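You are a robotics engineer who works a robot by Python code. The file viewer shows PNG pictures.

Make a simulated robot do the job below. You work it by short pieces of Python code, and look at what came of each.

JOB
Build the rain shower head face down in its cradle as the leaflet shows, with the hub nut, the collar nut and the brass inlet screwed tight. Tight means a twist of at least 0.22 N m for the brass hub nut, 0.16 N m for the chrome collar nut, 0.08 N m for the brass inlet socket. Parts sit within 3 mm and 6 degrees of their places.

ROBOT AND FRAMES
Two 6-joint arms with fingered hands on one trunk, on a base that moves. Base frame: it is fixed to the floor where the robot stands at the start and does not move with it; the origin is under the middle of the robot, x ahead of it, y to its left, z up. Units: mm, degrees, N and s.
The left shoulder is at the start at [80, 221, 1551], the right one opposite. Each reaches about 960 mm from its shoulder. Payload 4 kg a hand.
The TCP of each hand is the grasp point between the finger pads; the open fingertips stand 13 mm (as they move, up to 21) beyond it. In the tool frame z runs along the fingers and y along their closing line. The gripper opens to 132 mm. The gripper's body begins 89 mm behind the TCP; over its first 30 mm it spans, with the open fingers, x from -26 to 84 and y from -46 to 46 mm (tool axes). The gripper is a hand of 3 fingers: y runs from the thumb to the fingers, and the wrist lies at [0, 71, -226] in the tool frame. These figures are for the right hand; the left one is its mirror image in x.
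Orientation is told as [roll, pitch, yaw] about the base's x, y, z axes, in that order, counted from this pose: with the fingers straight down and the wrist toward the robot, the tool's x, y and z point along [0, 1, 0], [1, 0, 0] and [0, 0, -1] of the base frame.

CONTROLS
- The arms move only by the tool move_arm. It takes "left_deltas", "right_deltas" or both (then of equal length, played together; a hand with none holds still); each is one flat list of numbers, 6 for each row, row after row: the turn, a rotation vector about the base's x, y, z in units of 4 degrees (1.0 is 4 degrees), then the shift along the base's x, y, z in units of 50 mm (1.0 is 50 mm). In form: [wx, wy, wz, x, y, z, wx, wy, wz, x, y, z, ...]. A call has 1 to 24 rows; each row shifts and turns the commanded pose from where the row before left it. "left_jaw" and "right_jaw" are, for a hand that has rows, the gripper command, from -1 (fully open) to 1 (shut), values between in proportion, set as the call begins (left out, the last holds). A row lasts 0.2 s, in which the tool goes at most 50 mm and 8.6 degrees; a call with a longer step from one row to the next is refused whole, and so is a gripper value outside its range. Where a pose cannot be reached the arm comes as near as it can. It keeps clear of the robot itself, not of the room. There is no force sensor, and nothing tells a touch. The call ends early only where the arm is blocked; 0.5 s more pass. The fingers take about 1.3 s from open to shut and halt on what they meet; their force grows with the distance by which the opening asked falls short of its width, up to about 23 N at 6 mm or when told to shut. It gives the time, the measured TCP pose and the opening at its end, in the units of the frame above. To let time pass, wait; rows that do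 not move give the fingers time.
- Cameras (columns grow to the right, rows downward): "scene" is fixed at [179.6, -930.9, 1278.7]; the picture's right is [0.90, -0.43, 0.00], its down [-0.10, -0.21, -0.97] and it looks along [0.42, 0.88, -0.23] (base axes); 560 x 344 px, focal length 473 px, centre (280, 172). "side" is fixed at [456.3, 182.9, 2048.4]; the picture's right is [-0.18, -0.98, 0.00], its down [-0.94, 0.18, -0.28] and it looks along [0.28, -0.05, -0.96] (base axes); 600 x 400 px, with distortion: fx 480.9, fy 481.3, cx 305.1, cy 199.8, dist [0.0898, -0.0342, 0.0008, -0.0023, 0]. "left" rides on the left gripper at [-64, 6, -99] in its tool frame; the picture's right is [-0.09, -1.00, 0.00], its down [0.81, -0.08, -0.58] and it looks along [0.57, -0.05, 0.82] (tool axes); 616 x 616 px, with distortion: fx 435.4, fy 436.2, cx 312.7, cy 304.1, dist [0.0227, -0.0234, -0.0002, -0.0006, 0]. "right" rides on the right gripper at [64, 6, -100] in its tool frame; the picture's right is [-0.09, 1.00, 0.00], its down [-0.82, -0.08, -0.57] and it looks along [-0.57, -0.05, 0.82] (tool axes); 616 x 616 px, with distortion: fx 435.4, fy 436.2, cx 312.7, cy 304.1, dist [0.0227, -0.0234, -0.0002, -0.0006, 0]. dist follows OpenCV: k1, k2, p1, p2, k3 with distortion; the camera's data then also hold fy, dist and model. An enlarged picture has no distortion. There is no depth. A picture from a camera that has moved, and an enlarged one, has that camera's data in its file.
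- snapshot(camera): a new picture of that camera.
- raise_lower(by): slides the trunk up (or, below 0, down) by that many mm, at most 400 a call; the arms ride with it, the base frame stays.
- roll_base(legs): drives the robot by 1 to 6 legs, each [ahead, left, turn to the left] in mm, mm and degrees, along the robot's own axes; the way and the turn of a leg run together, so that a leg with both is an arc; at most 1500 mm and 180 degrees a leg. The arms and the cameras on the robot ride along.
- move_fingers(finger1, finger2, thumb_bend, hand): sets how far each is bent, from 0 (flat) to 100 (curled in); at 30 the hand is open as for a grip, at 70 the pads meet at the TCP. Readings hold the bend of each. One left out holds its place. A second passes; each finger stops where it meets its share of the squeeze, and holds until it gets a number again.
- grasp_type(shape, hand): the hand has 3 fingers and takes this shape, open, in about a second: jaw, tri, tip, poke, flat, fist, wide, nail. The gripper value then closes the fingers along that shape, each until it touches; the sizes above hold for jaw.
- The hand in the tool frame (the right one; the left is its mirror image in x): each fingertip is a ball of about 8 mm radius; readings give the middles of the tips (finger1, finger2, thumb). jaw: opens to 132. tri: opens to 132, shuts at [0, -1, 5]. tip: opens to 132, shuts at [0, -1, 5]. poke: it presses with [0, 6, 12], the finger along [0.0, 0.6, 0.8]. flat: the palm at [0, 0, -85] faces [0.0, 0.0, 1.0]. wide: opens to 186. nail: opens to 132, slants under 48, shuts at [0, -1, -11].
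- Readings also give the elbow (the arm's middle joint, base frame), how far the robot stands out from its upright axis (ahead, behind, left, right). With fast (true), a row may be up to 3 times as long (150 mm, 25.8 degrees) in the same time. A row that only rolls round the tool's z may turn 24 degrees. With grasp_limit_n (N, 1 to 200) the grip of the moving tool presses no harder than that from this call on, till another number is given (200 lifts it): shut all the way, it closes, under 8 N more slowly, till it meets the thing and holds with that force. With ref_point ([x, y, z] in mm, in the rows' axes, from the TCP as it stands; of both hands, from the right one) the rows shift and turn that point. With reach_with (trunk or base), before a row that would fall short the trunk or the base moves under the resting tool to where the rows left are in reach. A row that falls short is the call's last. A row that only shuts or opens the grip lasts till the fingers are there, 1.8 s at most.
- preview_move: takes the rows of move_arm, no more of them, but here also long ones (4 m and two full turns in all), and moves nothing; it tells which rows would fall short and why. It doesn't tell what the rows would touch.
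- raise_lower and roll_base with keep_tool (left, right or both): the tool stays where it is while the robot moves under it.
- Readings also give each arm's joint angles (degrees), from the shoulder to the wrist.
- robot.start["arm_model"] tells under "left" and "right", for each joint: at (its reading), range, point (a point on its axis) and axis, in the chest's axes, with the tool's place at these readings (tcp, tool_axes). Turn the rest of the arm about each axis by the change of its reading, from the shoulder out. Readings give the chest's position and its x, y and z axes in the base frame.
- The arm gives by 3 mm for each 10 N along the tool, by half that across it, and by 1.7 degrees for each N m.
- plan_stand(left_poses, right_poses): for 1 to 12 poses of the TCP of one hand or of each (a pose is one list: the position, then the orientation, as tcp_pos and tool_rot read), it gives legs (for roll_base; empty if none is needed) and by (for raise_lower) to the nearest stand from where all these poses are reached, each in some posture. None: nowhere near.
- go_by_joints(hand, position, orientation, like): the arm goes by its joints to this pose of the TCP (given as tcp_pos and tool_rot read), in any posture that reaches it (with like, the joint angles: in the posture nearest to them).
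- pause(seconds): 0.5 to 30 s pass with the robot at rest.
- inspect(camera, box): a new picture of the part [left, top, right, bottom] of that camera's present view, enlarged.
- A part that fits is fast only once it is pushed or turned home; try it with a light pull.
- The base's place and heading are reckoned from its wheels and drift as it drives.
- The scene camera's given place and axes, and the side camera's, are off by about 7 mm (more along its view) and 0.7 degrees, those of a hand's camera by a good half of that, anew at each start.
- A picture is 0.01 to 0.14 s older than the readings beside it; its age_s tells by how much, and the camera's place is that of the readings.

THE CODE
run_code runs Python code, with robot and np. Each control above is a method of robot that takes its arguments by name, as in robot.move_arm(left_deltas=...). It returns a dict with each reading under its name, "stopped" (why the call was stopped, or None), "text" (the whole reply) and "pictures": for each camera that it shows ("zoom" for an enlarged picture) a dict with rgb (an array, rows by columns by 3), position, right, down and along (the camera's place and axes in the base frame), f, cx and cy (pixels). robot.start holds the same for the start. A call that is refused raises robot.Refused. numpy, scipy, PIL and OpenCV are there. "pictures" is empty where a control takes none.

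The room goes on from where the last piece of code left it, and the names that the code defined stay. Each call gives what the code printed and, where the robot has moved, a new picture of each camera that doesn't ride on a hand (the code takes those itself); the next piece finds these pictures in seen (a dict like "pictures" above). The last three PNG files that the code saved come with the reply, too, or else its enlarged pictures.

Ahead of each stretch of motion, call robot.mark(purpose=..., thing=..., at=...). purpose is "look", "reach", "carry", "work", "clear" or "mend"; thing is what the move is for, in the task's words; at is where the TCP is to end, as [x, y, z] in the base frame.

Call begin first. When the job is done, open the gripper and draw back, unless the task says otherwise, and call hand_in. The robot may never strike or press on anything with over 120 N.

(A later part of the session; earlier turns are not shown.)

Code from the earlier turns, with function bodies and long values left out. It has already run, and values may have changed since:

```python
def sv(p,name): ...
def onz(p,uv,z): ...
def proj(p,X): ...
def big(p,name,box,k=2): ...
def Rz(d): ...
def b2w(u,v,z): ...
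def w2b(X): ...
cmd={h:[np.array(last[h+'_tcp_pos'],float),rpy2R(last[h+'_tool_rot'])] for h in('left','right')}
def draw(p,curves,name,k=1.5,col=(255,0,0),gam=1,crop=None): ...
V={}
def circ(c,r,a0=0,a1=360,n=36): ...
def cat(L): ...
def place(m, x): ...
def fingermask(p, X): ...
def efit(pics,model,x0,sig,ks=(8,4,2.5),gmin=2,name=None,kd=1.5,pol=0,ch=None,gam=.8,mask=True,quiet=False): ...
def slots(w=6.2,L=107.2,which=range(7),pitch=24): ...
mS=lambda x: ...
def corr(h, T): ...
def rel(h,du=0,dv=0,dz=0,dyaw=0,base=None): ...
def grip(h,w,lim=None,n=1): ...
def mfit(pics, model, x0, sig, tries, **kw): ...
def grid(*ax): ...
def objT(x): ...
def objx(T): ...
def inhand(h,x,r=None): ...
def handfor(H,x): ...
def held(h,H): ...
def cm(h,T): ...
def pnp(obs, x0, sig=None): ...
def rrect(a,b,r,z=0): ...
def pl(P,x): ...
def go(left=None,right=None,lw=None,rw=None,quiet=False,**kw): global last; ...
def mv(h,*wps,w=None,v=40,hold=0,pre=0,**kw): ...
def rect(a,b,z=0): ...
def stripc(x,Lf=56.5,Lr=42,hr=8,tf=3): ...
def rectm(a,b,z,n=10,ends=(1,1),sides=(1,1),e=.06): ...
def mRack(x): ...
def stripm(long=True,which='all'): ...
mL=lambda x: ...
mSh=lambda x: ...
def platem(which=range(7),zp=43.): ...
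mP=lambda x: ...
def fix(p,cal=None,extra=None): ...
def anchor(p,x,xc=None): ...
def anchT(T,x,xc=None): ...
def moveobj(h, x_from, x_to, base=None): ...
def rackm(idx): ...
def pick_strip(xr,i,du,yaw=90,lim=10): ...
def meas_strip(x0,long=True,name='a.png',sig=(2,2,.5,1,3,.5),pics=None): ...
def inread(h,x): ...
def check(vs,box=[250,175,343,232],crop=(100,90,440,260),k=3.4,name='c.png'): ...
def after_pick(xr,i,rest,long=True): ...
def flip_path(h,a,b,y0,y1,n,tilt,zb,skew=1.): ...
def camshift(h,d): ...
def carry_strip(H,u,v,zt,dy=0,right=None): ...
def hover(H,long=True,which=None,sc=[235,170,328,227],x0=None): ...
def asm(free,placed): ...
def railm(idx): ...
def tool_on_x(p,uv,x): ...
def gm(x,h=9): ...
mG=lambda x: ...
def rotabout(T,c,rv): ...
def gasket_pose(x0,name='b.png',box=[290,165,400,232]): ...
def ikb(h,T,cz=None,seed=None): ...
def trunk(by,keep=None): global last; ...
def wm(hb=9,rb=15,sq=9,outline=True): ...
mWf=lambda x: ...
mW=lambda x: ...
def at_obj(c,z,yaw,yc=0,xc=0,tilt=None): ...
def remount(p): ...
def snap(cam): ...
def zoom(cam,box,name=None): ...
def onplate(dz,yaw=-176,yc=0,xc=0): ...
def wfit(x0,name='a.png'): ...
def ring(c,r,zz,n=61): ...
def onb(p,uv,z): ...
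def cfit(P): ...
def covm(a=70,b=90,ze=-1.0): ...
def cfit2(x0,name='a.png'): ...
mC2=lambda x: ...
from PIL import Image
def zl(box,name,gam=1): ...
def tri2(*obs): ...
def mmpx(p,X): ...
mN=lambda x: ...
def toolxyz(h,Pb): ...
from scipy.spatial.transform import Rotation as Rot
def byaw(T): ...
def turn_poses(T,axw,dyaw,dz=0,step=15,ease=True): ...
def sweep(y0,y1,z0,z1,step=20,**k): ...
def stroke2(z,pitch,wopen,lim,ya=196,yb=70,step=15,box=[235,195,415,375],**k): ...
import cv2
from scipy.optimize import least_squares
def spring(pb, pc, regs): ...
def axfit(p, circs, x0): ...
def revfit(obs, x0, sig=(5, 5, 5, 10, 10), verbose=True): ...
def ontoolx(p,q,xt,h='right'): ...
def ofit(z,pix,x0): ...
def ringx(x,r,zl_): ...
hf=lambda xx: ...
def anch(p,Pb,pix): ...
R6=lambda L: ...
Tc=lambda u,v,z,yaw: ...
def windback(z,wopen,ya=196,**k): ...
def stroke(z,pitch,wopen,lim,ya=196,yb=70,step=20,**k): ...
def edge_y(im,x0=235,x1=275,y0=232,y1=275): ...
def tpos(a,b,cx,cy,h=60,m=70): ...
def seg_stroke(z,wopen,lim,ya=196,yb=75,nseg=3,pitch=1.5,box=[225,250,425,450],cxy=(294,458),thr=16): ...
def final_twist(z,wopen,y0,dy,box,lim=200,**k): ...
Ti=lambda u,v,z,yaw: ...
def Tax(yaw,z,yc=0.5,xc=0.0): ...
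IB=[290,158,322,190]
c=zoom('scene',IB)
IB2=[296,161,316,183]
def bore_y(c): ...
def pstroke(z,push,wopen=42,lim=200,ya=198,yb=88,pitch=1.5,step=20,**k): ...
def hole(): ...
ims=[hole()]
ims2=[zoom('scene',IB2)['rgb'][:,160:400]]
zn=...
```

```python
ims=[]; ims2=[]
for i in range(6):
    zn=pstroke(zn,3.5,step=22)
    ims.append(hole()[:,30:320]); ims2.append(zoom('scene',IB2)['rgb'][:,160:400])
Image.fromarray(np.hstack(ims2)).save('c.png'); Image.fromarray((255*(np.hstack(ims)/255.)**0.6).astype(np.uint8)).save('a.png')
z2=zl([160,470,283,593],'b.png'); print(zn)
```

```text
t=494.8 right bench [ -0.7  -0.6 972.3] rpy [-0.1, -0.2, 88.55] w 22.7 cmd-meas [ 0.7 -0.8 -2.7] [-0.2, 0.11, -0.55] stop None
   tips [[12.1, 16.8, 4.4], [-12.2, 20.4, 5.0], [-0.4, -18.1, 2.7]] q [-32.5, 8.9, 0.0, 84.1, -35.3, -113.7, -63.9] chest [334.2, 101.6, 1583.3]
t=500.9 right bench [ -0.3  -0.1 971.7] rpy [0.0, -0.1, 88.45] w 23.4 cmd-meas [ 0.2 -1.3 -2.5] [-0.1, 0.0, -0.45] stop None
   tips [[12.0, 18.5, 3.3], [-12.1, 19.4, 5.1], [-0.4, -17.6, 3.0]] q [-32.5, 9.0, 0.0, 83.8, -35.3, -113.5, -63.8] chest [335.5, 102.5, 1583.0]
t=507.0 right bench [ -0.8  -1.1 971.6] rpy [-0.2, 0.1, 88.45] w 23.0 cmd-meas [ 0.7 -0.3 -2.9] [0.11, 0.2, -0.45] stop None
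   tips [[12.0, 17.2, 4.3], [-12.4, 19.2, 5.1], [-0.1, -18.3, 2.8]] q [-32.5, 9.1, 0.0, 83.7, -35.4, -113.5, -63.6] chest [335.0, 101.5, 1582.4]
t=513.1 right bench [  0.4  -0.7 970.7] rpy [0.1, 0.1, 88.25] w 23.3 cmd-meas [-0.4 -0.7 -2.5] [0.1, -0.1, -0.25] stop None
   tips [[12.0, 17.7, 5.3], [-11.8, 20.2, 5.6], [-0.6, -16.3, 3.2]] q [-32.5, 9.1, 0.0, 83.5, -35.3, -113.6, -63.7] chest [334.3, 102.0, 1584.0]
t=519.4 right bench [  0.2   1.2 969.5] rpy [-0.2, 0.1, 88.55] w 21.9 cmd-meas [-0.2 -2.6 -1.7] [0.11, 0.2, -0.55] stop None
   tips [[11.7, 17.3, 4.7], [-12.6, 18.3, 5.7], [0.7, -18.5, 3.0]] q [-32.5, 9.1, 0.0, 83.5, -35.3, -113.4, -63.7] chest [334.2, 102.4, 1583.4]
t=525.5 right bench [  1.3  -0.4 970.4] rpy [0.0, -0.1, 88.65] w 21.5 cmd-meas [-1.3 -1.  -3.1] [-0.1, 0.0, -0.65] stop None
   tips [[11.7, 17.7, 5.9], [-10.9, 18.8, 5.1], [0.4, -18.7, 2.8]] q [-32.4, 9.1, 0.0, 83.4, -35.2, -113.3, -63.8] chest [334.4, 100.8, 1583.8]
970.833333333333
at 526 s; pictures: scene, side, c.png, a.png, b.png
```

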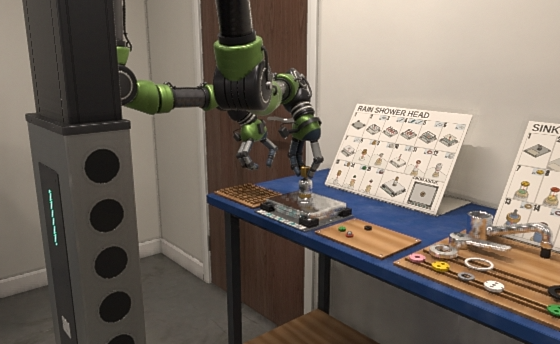

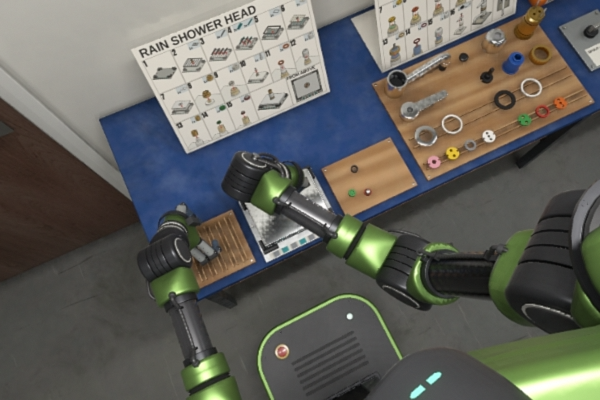

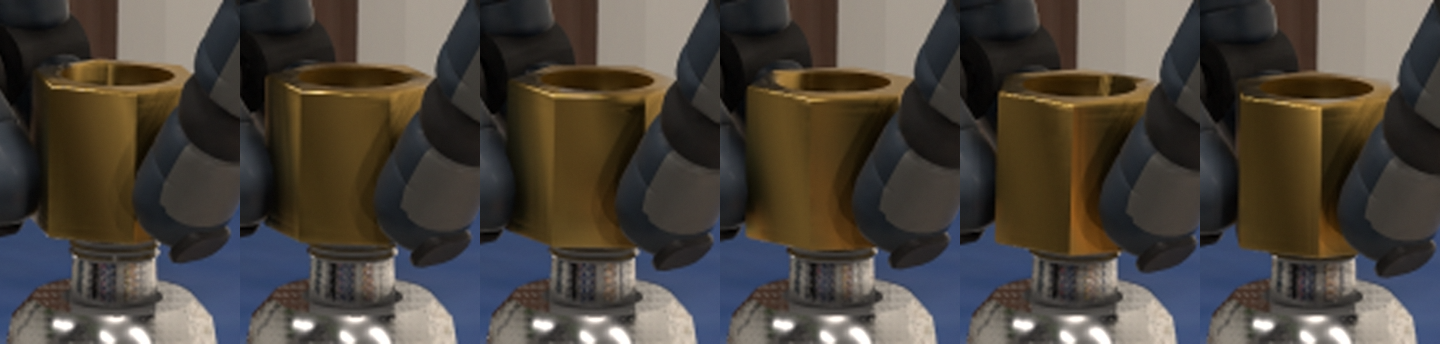

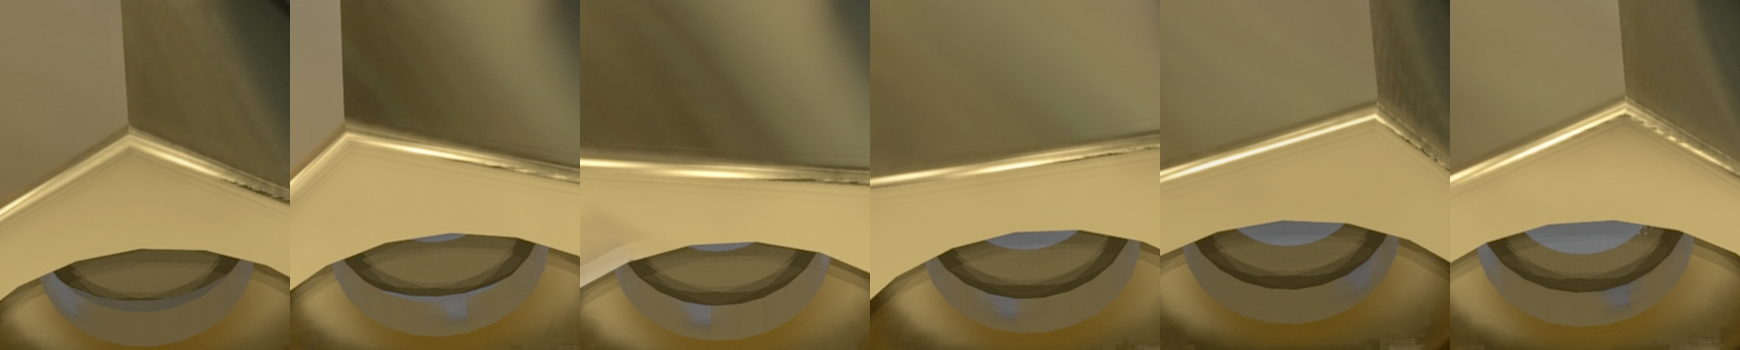

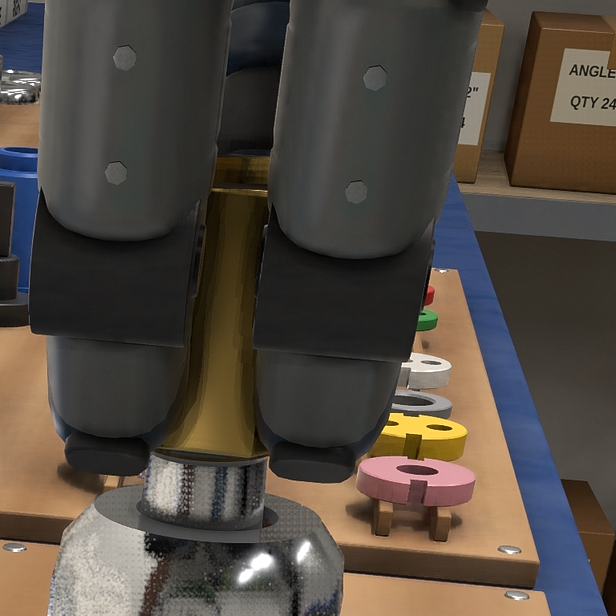

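```python
def hole(): return zoom('right',[272,250,375,353])['rgb'][90:340,150:460]
ims=[hole()]; ims2=[zoom('scene',IB2)['rgb'][:,160:400]]
for i in range(2):
    zn=pstroke(zn,3.5,step=20)
    ims.append(hole()); ims2.append(zoom('scene',IB2)['rgb'][:,160:400])
Image.fromarray(np.hstack(ims2)).save('c.png'); Image.fromarray(cv2.resize((255*(np.hstack(ims)/255.)**0.6).astype(np.uint8),None,fx=2,fy=2,interpolation=cv2.INTER_CUBIC)).save('a.png')
z2=zl([160,470,283,593],'b.png'); print(zn)
```

```text
t=532.0 right bench [ -0.7   0.4 969.7] rpy [0.0, 0.0, 88.65] w 24.1 cmd-meas [ 0.6 -1.8 -2.8] [0.0, 0.0, -0.65] stop None
   tips [[12.1, 15.6, 3.8], [-11.4, 19.6, 4.6], [-0.2, -18.1, 2.9]] q [-32.5, 9.2, 0.0, 83.2, -35.3, -113.3, -63.7] chest [334.1, 101.7, 1583.0]
t=538.3 right bench [  0.   -0.4 969.6] rpy [-0.1, -0.1, 88.65] w 22.5 cmd-meas [-0.1 -1.  -3.2] [-0.1, 0.1, -0.65] stop None
   tips [[12.5, 17.4, 4.5], [-11.7, 19.8, 5.7], [-0.3, -18.2, 3.4]] q [-32.5, 9.1, 0.0, 83.3, -35.2, -113.2, -63.6] chest [333.9, 101.8, 1583.5]
969.9166666666663
at 538 s; pictures: scene, side, c.png, a.png, b.png
```

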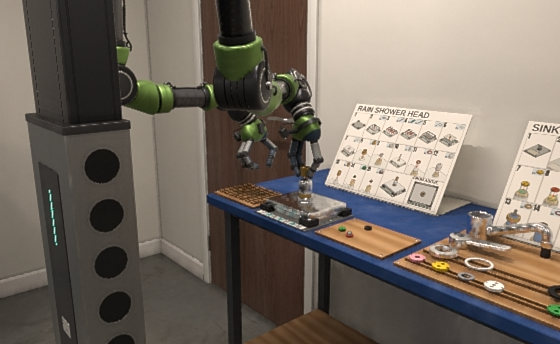

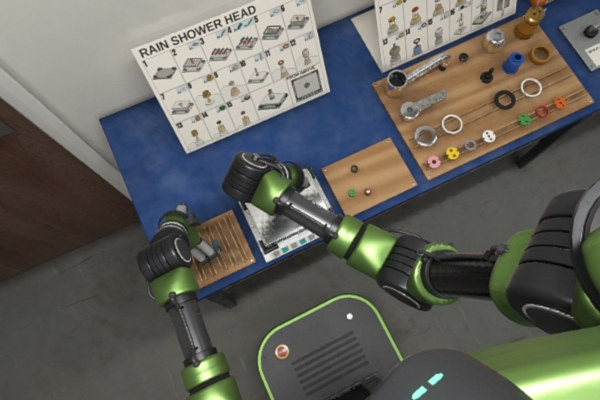

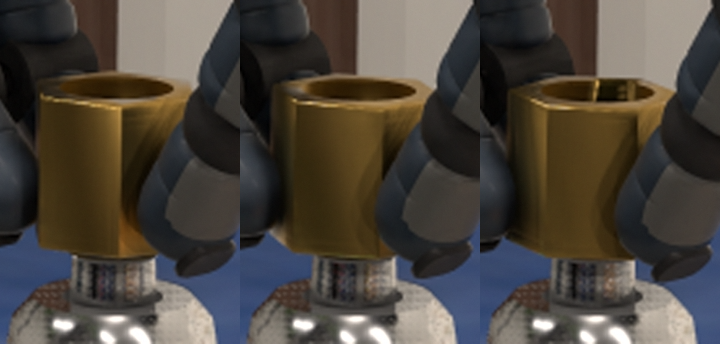

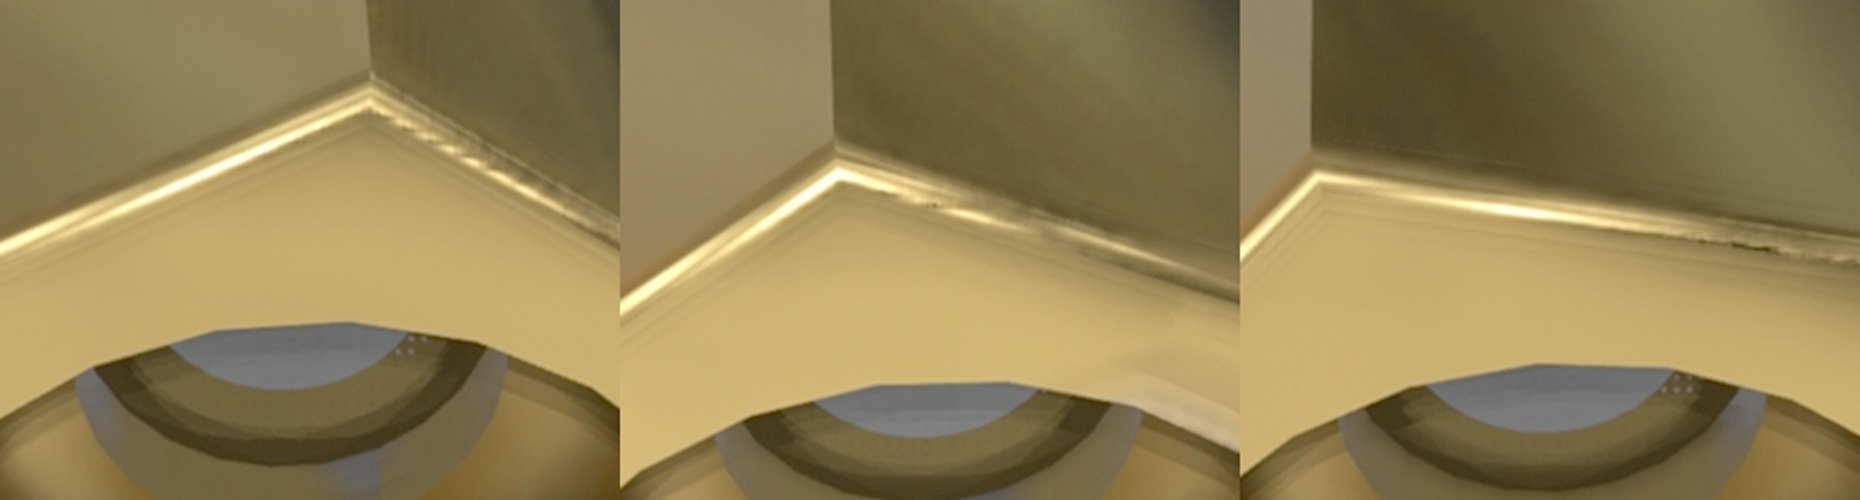

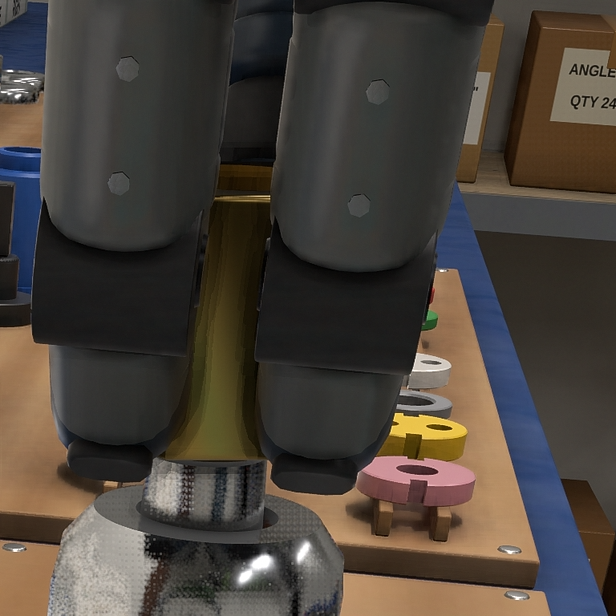

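```python
pb_=snap('right'); hb=zoom('right',[272,270,375,373])
T=cmd['right']; go(right=[T],rw=42)
pc_=snap('right'); hc=zoom('right',[272,270,375,373])
Image.fromarray(np.hstack([pb_['rgb'],pc_['rgb']])).save('a.png')
Image.fromarray((255*(np.hstack([hb['rgb'],hc['rgb']])/255.)**0.6).astype(np.uint8)).save('b.png')
```

```text
t=539.4 right bench [  0.3   0.6 967.2] rpy [-0.1, -0.1, 88.35] w 41.3 cmd-meas [-0.4 -2.  -0.8] [-0.1, 0.1, -0.35] stop None
   tips [[11.4, 29.1, 5.0], [-12.6, 27.7, 5.2], [0.2, -30.3, 4.2]] q [-32.5, 9.2, 0.0, 82.9, -35.2, -113.1, -63.3] chest [335.9, 102.6, 1582.8]
at 539 s; pictures: scene, side, a.png, b.png
```

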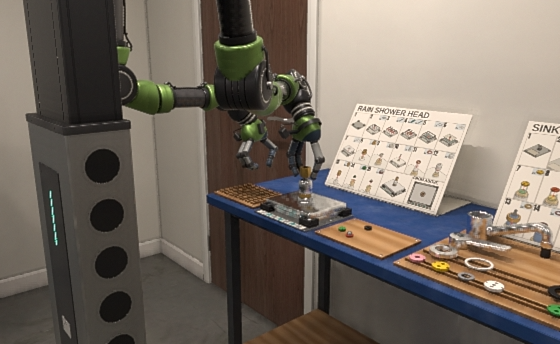

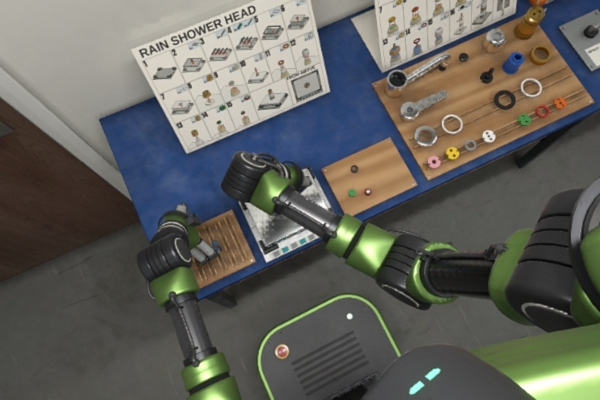

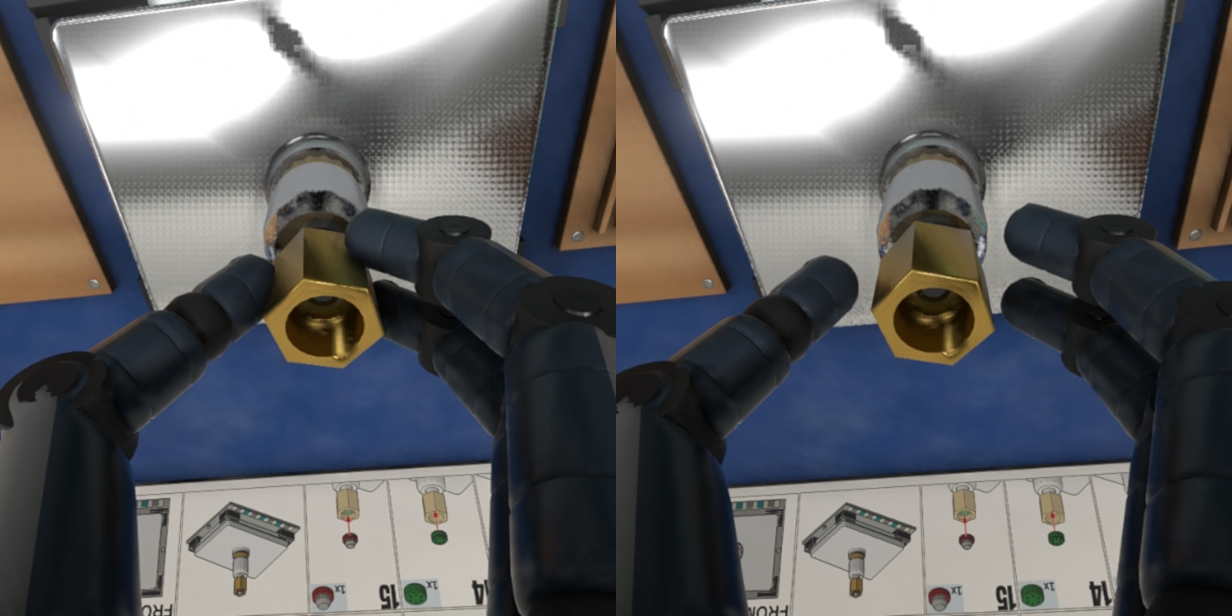

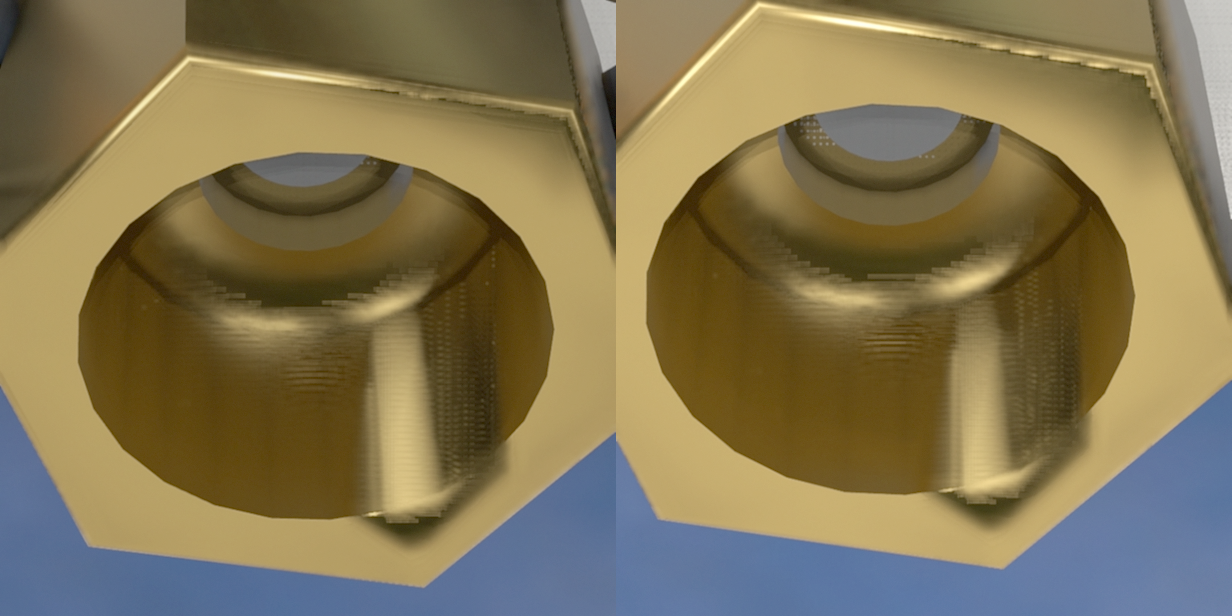

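```python
def spring2(pb,pc,regs,verbose=False):
    g=lambda p: cv2.cvtColor(p['rgb'],cv2.COLOR_RGB2GRAY).astype(np.float32)
    B,C=g(pb),g(pc); obs=[]
    for x_,y_,h_,z_ in regs:
        t=C[y_-h_:y_+h_+1,x_-h_:x_+h_+1]; m=16
        x0=max(0,x_-h_-m);y0=max(0,y_-h_-m); S=B[y0:y_+h_+m+1,x0:x_+h_+m+1]
        k=8; r=cv2.matchTemplate(cv2.resize(S,None,fx=k,fy=k,interpolation=cv2.INTER_CUBIC),cv2.resize(t,None,fx=k,fy=k,interpolation=cv2.INTER_CUBIC),cv2.TM_CCOEFF_NORMED)
        _,mx,_,lc=cv2.minMaxLoc(r); q=(x0+lc[0]/k+h_,y0+lc[1]/k+h_)
        if mx>0.85: obs.append((onz(fix(pc),(x_,y_),z_),q,mx))
        if verbose: print((x_,y_),np.round(np.array(q)-(x_,y_),2),round(mx,2))
    c0=np.array(b2w(0,0,965))
    def res(v):
        R=Rot.from_rotvec(np.radians(v[3:])).as_matrix()
        return np.r_[np.concatenate([proj(fix(pc),[c0+R.T@(np.array(X)-c0-v[:3])])-np.array(q) for X,q,_ in obs])/0.12,v[:3]/3,v[3:5]/0.5]
    s=least_squares(res,np.zeros(6)); cov=np.linalg.inv(s.jac.T@s.jac)
    print('shift',np.round(s.x[:3],2),'rot',np.round(s.x[3:],3),'+-',round(float(np.sqrt(cov[5,5])),3),'rms',round(float(np.sqrt((s.fun[:-5]**2).mean())*0.12),2),'n',len(obs)); return s.x
REG=[(92,283,12,858),(580,236,12,858),(240,545,35,905),(348,510,25,885),(435,510,25,885),(400,595,16,940),(322,596,16,940),(150,540,18,900),(572,22,16,876),(40,24,14,876),(316,160,22,905)]
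spring2(pb_,pc_,REG,True)
```

```text
(92, 283) [2.  0.1] 0.99
(580, 236) [-1.8  1.4] 0.98
(240, 545) [ 0.  -0.9] 1.0
(348, 510) [-0.5 -0.8] 0.99
(435, 510) [-1.  -0.8] 0.99
(400, 595) [-0.8 -1.4] 0.99
(322, 596) [-0.4 -1.2] 0.99
(150, 540) [ 1.4 -7.5] 0.5
(572, 22) [-1.2  4.4] 0.98
(40, 24) [4.8 3.1] 1.0
(316, 160) [1.5 2.2] 0.99
shift [-1.1 -0.8  1.4] rot [0.  0.  0.2] +- 0.009 rms 0.12 n 10
at 539 s; pictures: none, as the robot has not moved
```

```python
np.set_printoptions(precision=3,suppress=True)
spring2(pb_,pc_,REG)
ZI=983.6
P=np.array([onb(hc,q,ZI) for q in [(143,2),(538,66),(387,569),(43,519)]]); cc=cfit([onb(hc,q,ZI) for q in [(30,296),(519,296),(275,103),(275,494)]]); print(cc)
print([round(float(np.degrees(np.arctan2(q[1]-cc[1],q[0]-cc[0]))%60),1) for q in P],np.linalg.norm(P[:,:2]-cc[:2],axis=1))
```

```text
shift [-1.12 -0.78  1.44] rot [0.033 0.033 0.154] +- 0.009 rms 0.12 n 10
[-0.29  0.63 10.15  0.03]
[12.4, 13.0, 12.7, 12.5] [15.635 15.671 15.487 15.455]
at 539 s; pictures: none, as the robot has not moved
```

```python
def TaxS(yaw,z,dv=0,du=0):
    T=Tax(yaw,z); return [T[0]+np.array(b2w(du,dv,0))-np.array(b2w(0,0,0)),T[1]]
z0=977.0
windback(z0,42,ya=162.6)
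T=cmd['right']; go(right=[T,T],rw=0,grasp_limit_n=200)
go(right=[TaxS(162.6,z0-3,-1),TaxS(162.6,z0-6,-2.5),TaxS(162.6,z0-8.5,-3.5)])
z2=zl([160,470,283,593],'b.png'); c=zoom('scene',[255,150,355,229],'c.png'); p=snap('right'); sv(p,'a.png')
```

```text
t=543.1 right bench [  2.671   0.788 977.   ] rpy [-0.1, 0.1, 162.85] w 23.2 cmd-meas [-1.515 -2.041  0.   ] [-0.07, 0.13, -0.25] stop None
   tips [[11.7, 19.5, 5.7], [-12.7, 20.2, 4.5], [-0.3, -18.1, 2.9]] q [-31.8, -3.9, 0.0, 99.8, -31.4, -70.2, -126.4] chest [335.9, 102.3, 1582.8]
t=544.2 right bench [  3.164  -1.531 975.3  ] rpy [-0.3, 0.3, 162.85] w 24.2 cmd-meas [-2.008 -3.222 -6.8  ] [-0.2, 0.38, -0.25] stop None
   tips [[12.1, 18.1, 3.7], [-12.7, 20.2, 4.5], [0.1, -17.1, 3.6]] q [-31.2, -3.9, 0.0, 99.3, -31.2, -69.3, -126.5] chest [333.8, 102.2, 1583.1]
at 544 s; pictures: scene, side, b.png, c.png, a.png
```

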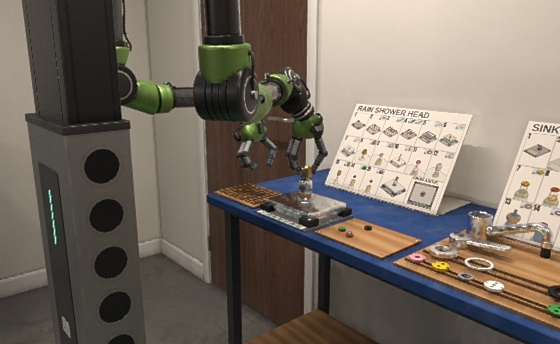

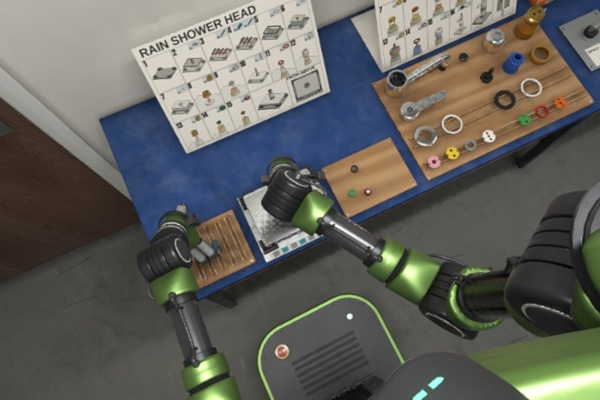

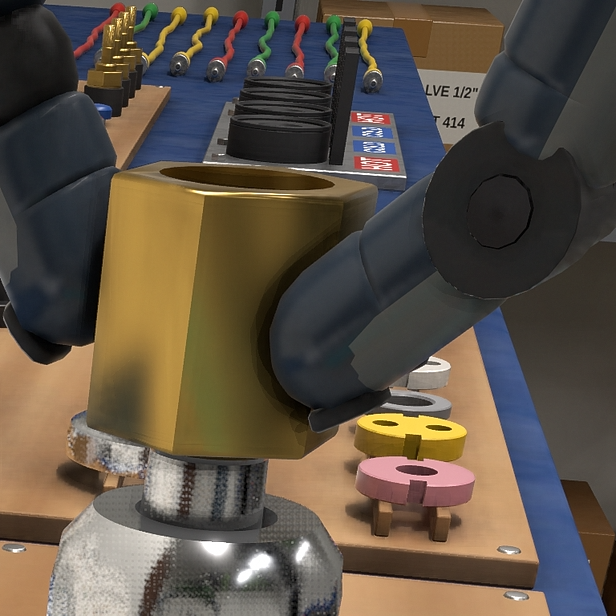

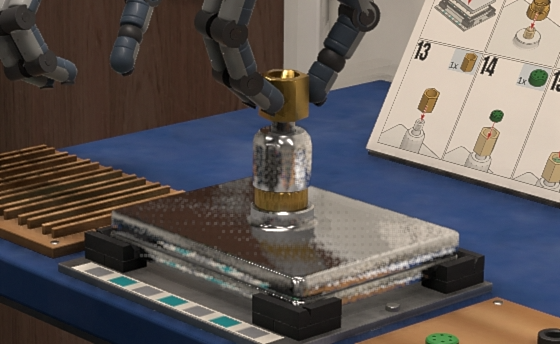

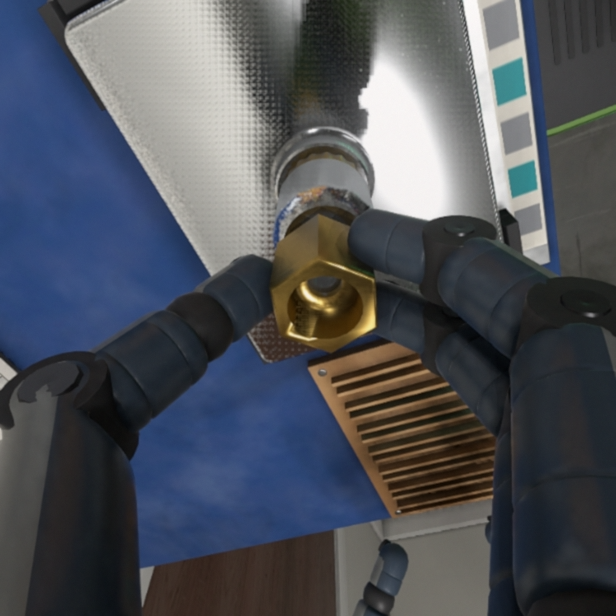

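```python
zz=z0-8.5
ys=[158,150,142,134,126,118,111,106,102.6]
go(right=[TaxS(y,zz,-3.5) for y in ys])
pb_=snap('right'); hb=zoom('right',[272,255,375,358]); V['pb2']=pb_
sv(pb_,'a.png'); Image.fromarray((255*(hb['rgb']/255.)**0.6).astype(np.uint8)).save('b.png')
c=zoom('scene',[255,150,355,229],'c.png')
```

```text
t=546.5 right bench [  1.892  -2.733 973.8  ] rpy [-0.2, -0.3, 103.15] w 23.6 cmd-meas [-1.666 -2.191 -5.3  ] [-0.34, 0.13, -0.55] stop None
   tips [[12.1, 18.1, 3.7], [-12.7, 20.2, 4.5], [0.1, -17.1, 3.6]] q [-33.0, 6.3, 0.0, 87.7, -38.5, -105.7, -76.4] chest [333.6, 102.4, 1582.9]
at 547 s; pictures: scene, side, a.png, b.png, c.png
```

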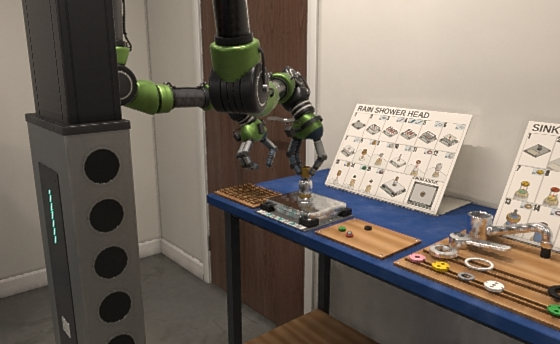

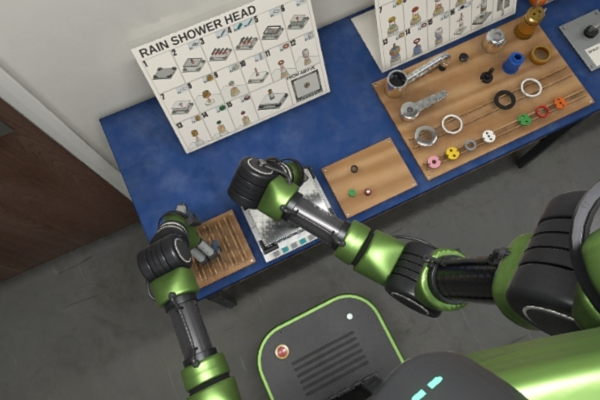

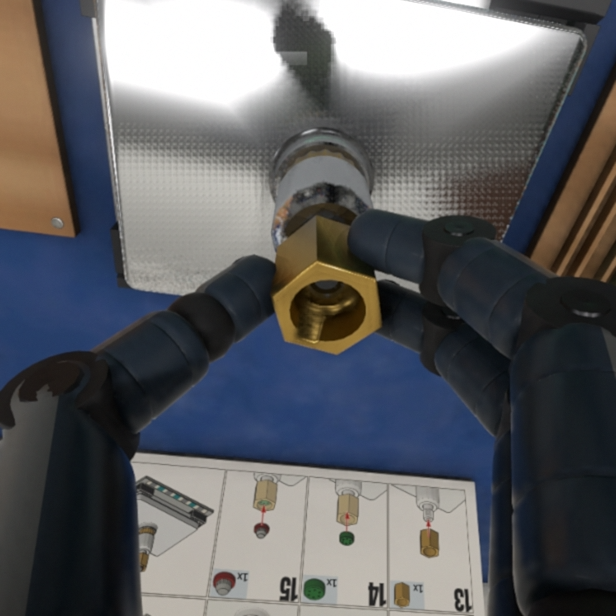

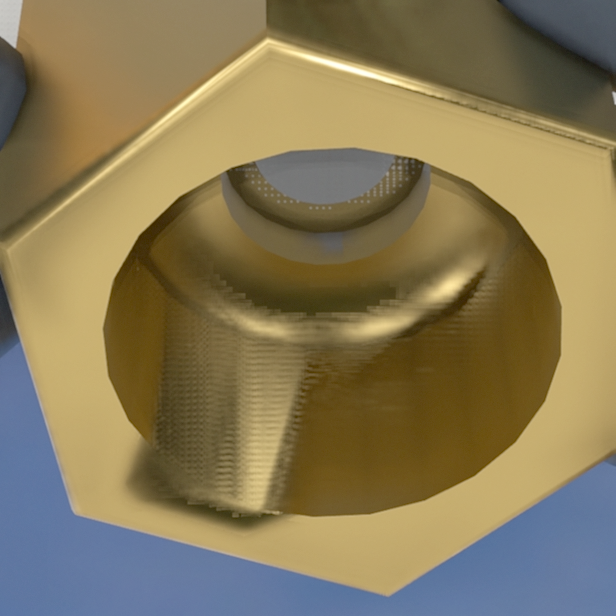

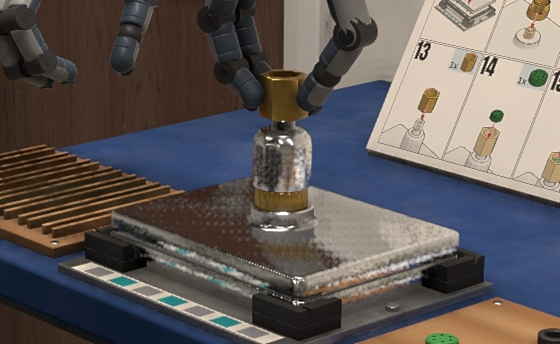

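```python
hc_old=hc
go(right=[TaxS(102.6,zz+3,-1.5),TaxS(102.6,z0-2,0,0.5)])
T=cmd['right']; go(right=[T],rw=42)
pc_=snap('right'); hc=zoom('right',[272,255,375,358])
REG2=[(57,223,12,858),(265,492,22,885),(348,503,22,885),(428,520,22,890),(225,583,18,940),(316,588,16,940),(403,593,16,940),(462,595,14,940),(185,515,22,905),(122,268,14,876),(500,12,10,876),(590,25,14,876)]
sv(pc_,'a.png')
spring2(pb_,pc_,REG2,True)
cr=lambda h,x,y: cv2.resize((255*(h['rgb'][y-70:y+60,x-120:x+120]/255.)**0.6).astype(np.uint8),None,fx=2.5,fy=2.5,interpolation=cv2.INTER_CUBIC)
Image.fromarray(np.hstack([cr(hc_old,273,175),cr(hb,326,215),cr(hc,326,215)])).save('b.png')
```

```text
t=547.2 right bench [  0.537  -0.899 975.4  ] rpy [-0.1, -0.2, 103.05] w 22.8 cmd-meas [ 0.19  -0.524 -0.4  ] [-0.22, 0.05, -0.45] stop None
   tips [[12.1, 18.1, 3.7], [-11.8, 20.0, 5.0], [0.1, -17.1, 3.6]] q [-33.3, 6.6, 0.0, 87.6, -38.6, -106.5, -76.3] chest [333.7, 102.8, 1582.8]
t=548.5 right bench [  1.947   0.056 974.8  ] rpy [-0.2, -0.2, 103.05] w 41.3 cmd-meas [-1.22  -1.479  0.2  ] [-0.24, 0.15, -0.45] stop None
   tips [[12.3, 27.6, 5.0], [-12.2, 30.1, 5.4], [-0.2, -30.2, 3.9]] q [-33.4, 6.7, 0.0, 87.5, -38.6, -106.5, -76.1] chest [336.3, 102.6, 1582.7]
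(57, 223) [1.75 2.62] 0.99
(265, 492) [0.12 2.25] 0.99
(348, 503) [0.   2.25] 1.0
(428, 520) [-0.25  2.38] 0.99
(225, 583) [0.  2.5] 0.99
(316, 588) [0.  2.5] 0.99
(403, 593) [-0.25  2.25] 0.99
(462, 595) [-0.62  2.12] 0.99
(185, 515) [0.   2.38] 1.0
(122, 268) [2.25 3.25] 0.99
(500, 12) [-0.88  6.  ] 1.0
(590, 25) [5.5  7.25] 0.99
shift [-1.85 -1.05 -1.44] rot [-0.169 -0.261  0.098] +- 0.012 rms 0.98 n 12
at 549 s; pictures: scene, side, a.png, b.png
```

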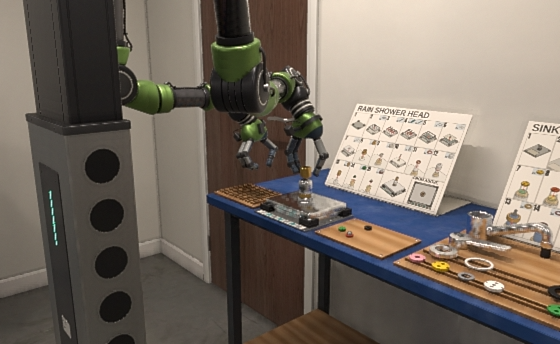

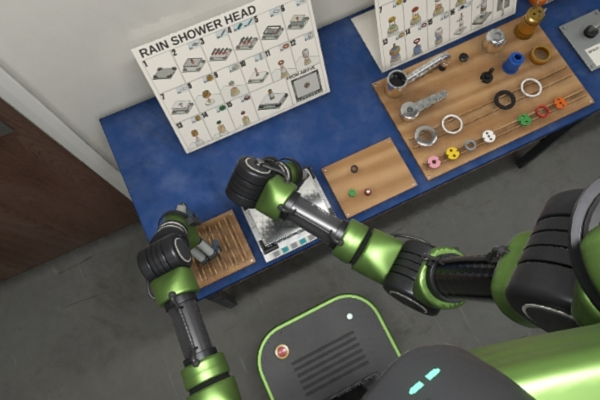

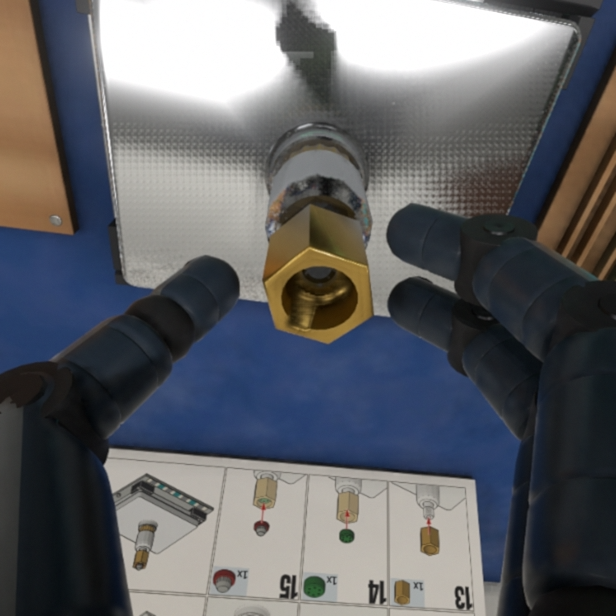

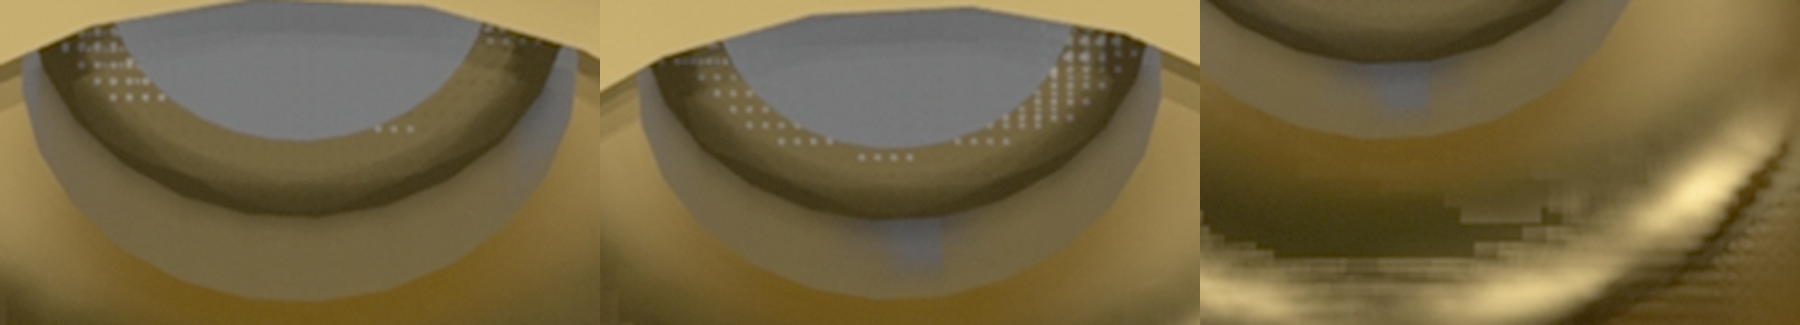

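```python
spring2(pb_,pc_,REG2[:9]+[REG2[10],(14,100,13,858),(598,150,12,868)],True)
from scipy.ndimage import map_coordinates, gaussian_filter
def arc_edges(p,x,r,zl_,a0,a1,w=7,n=25,chan=None):
    pf=fix(p); im=p['rgb'].astype(float); I=[gaussian_filter(im[...,k],1.0) for k in range(3)]
    A=Rot.from_rotvec(np.radians([x[3],x[4],0])).as_matrix(); o=np.array(w2b(pf['position'])); far=np.arctan2(x[1]-o[1],x[0]-o[0]); out=[]
    for t in far+np.radians(np.linspace(a0,a1,n)):
        P=[proj(pf,[b2w(*(np.array(x[:3])+A@np.array([rr*np.cos(t),rr*np.sin(t),zl_])))]) for rr in (r,r+0.1)]
        q=np.array(P[0]); nrm=np.array(P[1])-q; nrm/=np.linalg.norm(nrm); s=np.arange(-w,w+0.01,0.25); C=q[None]+s[:,None]*nrm
        if C.min()<1 or C.max()>614: continue
        v=np.array([map_coordinates(J,[C[:,1],C[:,0]],order=1) for J in I]); g=np.linalg.norm(np.gradient(v,axis=1),axis=0)
        i=np.argmax(g); j=slice(max(0,i-4),i+5); out.append(tuple(q+nrm*(s[j]*g[j]**2).sum()/(g[j]**2).sum()))
    return out
def gapfit(p,rimpix,name=None):
    x=revfit([(p,'c',10.05,0,rimpix)],[0,0,983.6,0,0],sig=(5,5,0.3,0.3,0.3),verbose=False)
    zb=-15.4; g=0
    for w in (14,7,4):
        e1=arc_edges(p,x,10.05,0,-180,180,w,60); e2=arc_edges(p,x,5,-12.5,-60,60,w)
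        x=revfit([(p,'c',10.05,0,e1),(p,'c',5,-12.5,e2)],x,sig=(5,5,3,5,5),verbose=False)
    def zof(e,r):
        pf=fix(p); o=np.array(w2b(pf['position'])); a=Rot.from_rotvec(np.radians([x[3],x[4],0])).as_matrix()[:,2]
        D=[np.array(w2b(onz(pf,q,o[2]-100)))-o for q in e]
        f=lambda v:[np.linalg.norm(o+d*((x[:3]+a*v[0]-o)@a)/(d@a)-x[:3]-a*v[0])-r for d in D]
        return least_squares(f,[-15.5],loss='soft_l1',f_scale=0.03).x[0]
    zs=-15.4
    for w in (8,4):
        e3=arc_edges(p,x,5,zb,-40,40,w); zb=zof(e3,5)
        e4=arc_edges(p,x,3.4,zs,-45,45,w+2); zs=zof(e4,3.4)
    if name: draw(fix(p),[ringx(x,10.05,0),ringx(x,5,-12.5),ringx(x,5,zb),ringx(x,3.4,zs)],name,k=1.2,gam=0.6)
    print('inlet',np.round(x,2),'web underside',round(zb,2),'stem top',round(zs,2),'gap',round(zb-zs,3)); return x
x1=gapfit(hc_old,[(30,296),(519,296),(275,103),(275,494)],'a.png')
x2=gapfit(hb,[(104,332),(562,332),(333,148),(333,516)],'b.png')
sv(hc,'c.png')
```

```text
(57, 223) [1.75 2.62] 0.99
(265, 492) [0.12 2.25] 0.99
(348, 503) [0.   2.25] 1.0
(428, 520) [-0.25  2.38] 0.99
(225, 583) [0.  2.5] 0.99
(316, 588) [0.  2.5] 0.99
(403, 593) [-0.25  2.25] 0.99
(462, 595) [-0.62  2.12] 0.99
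(185, 515) [0.   2.38] 1.0
(500, 12) [-0.88  6.  ] 1.0
(14, 100) [-1. 16.] 0.82
(598, 150) [ 0.38 11.  ] 1.0
shift [-2.61 -0.86 -1.1 ] rot [-0.192 -0.243  0.051] +- 0.013 rms 1.16 n 11
inlet [ -1.36   0.71 985.03   0.22   0.92] web underside -15.15 stem top -15.37 gap 0.217
inlet [  2.28  -0.17 984.23  -0.18   1.47] web underside -15.15 stem top -15.35 gap 0.197
at 549 s; pictures: a.png, b.png, c.png
```

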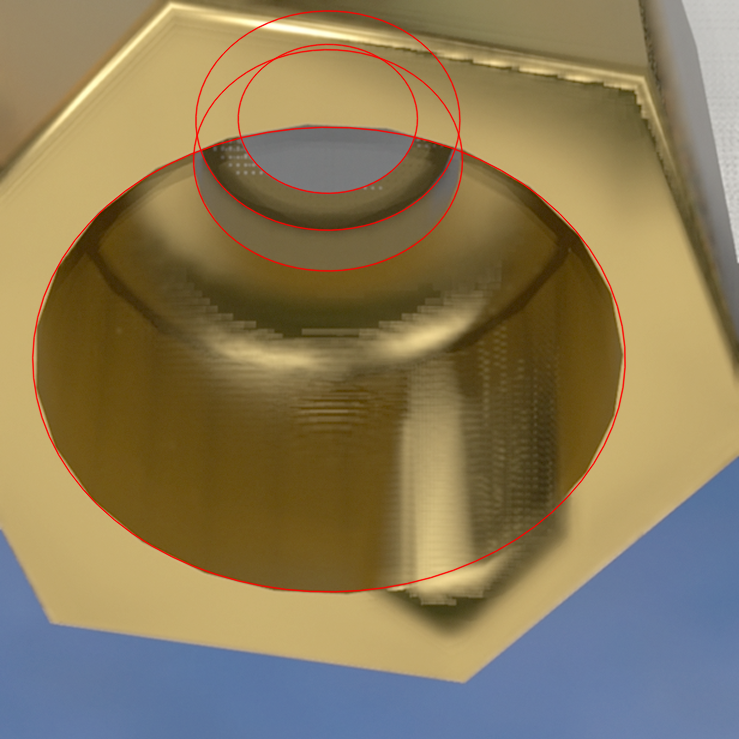

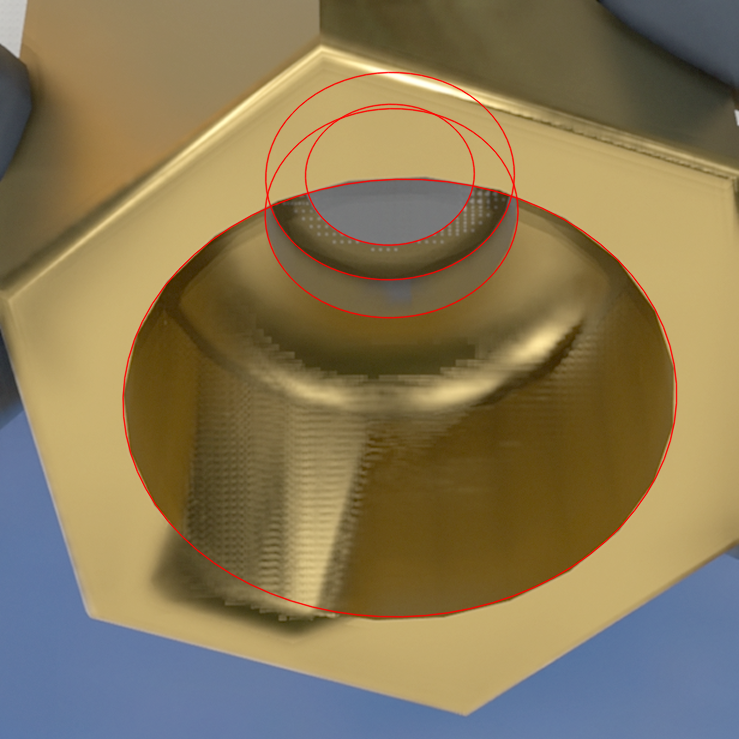

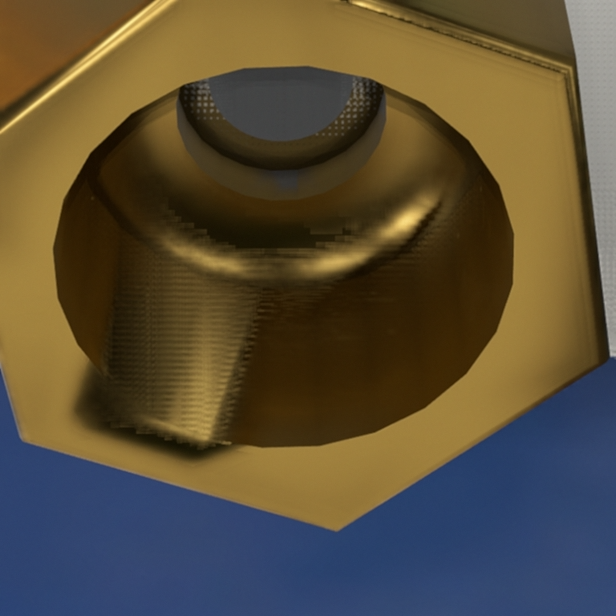

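```python
spring2(pb_,pc_,REG2[:9]+[(70,228,12,858)],False)
spring2(pb_,pc_,REG2[:9]+[(112,228,8,876),(492,4,3,868)],True)
x3=gapfit(hc,[(53,256),(514,256),(283,66),(283,447)])
big(pb_,'a.png',[0,0,616,300],2); big(pc_,'b.png',[0,0,616,300],2)
```

```text
shift [-0.92 -2.29 -0.88] rot [0.146 0.055 0.335] +- 0.064 rms 0.08 n 10
(57, 223) [1.75 2.62] 0.99
(265, 492) [0.12 2.25] 0.99
(348, 503) [0.   2.25] 1.0
(428, 520) [-0.25  2.38] 0.99
(225, 583) [0.  2.5] 0.99
(316, 588) [0.  2.5] 0.99
(403, 593) [-0.25  2.25] 0.99
(462, 595) [-0.62  2.12] 0.99
(185, 515) [0.   2.38] 1.0
(112, 228) [2.38 2.12] 0.97
(492, 4) [-14.38   7.75] 0.99
shift [-1.23  1.65  6.07] rot [-0.466  1.377 -0.385] +- 0.012 rms 0.48 n 11
inlet [ -0.38   0.08 983.91  -0.15   0.76] web underside -15.14 stem top -15.31 gap 0.17
at 549 s; pictures: a.png, b.png
```

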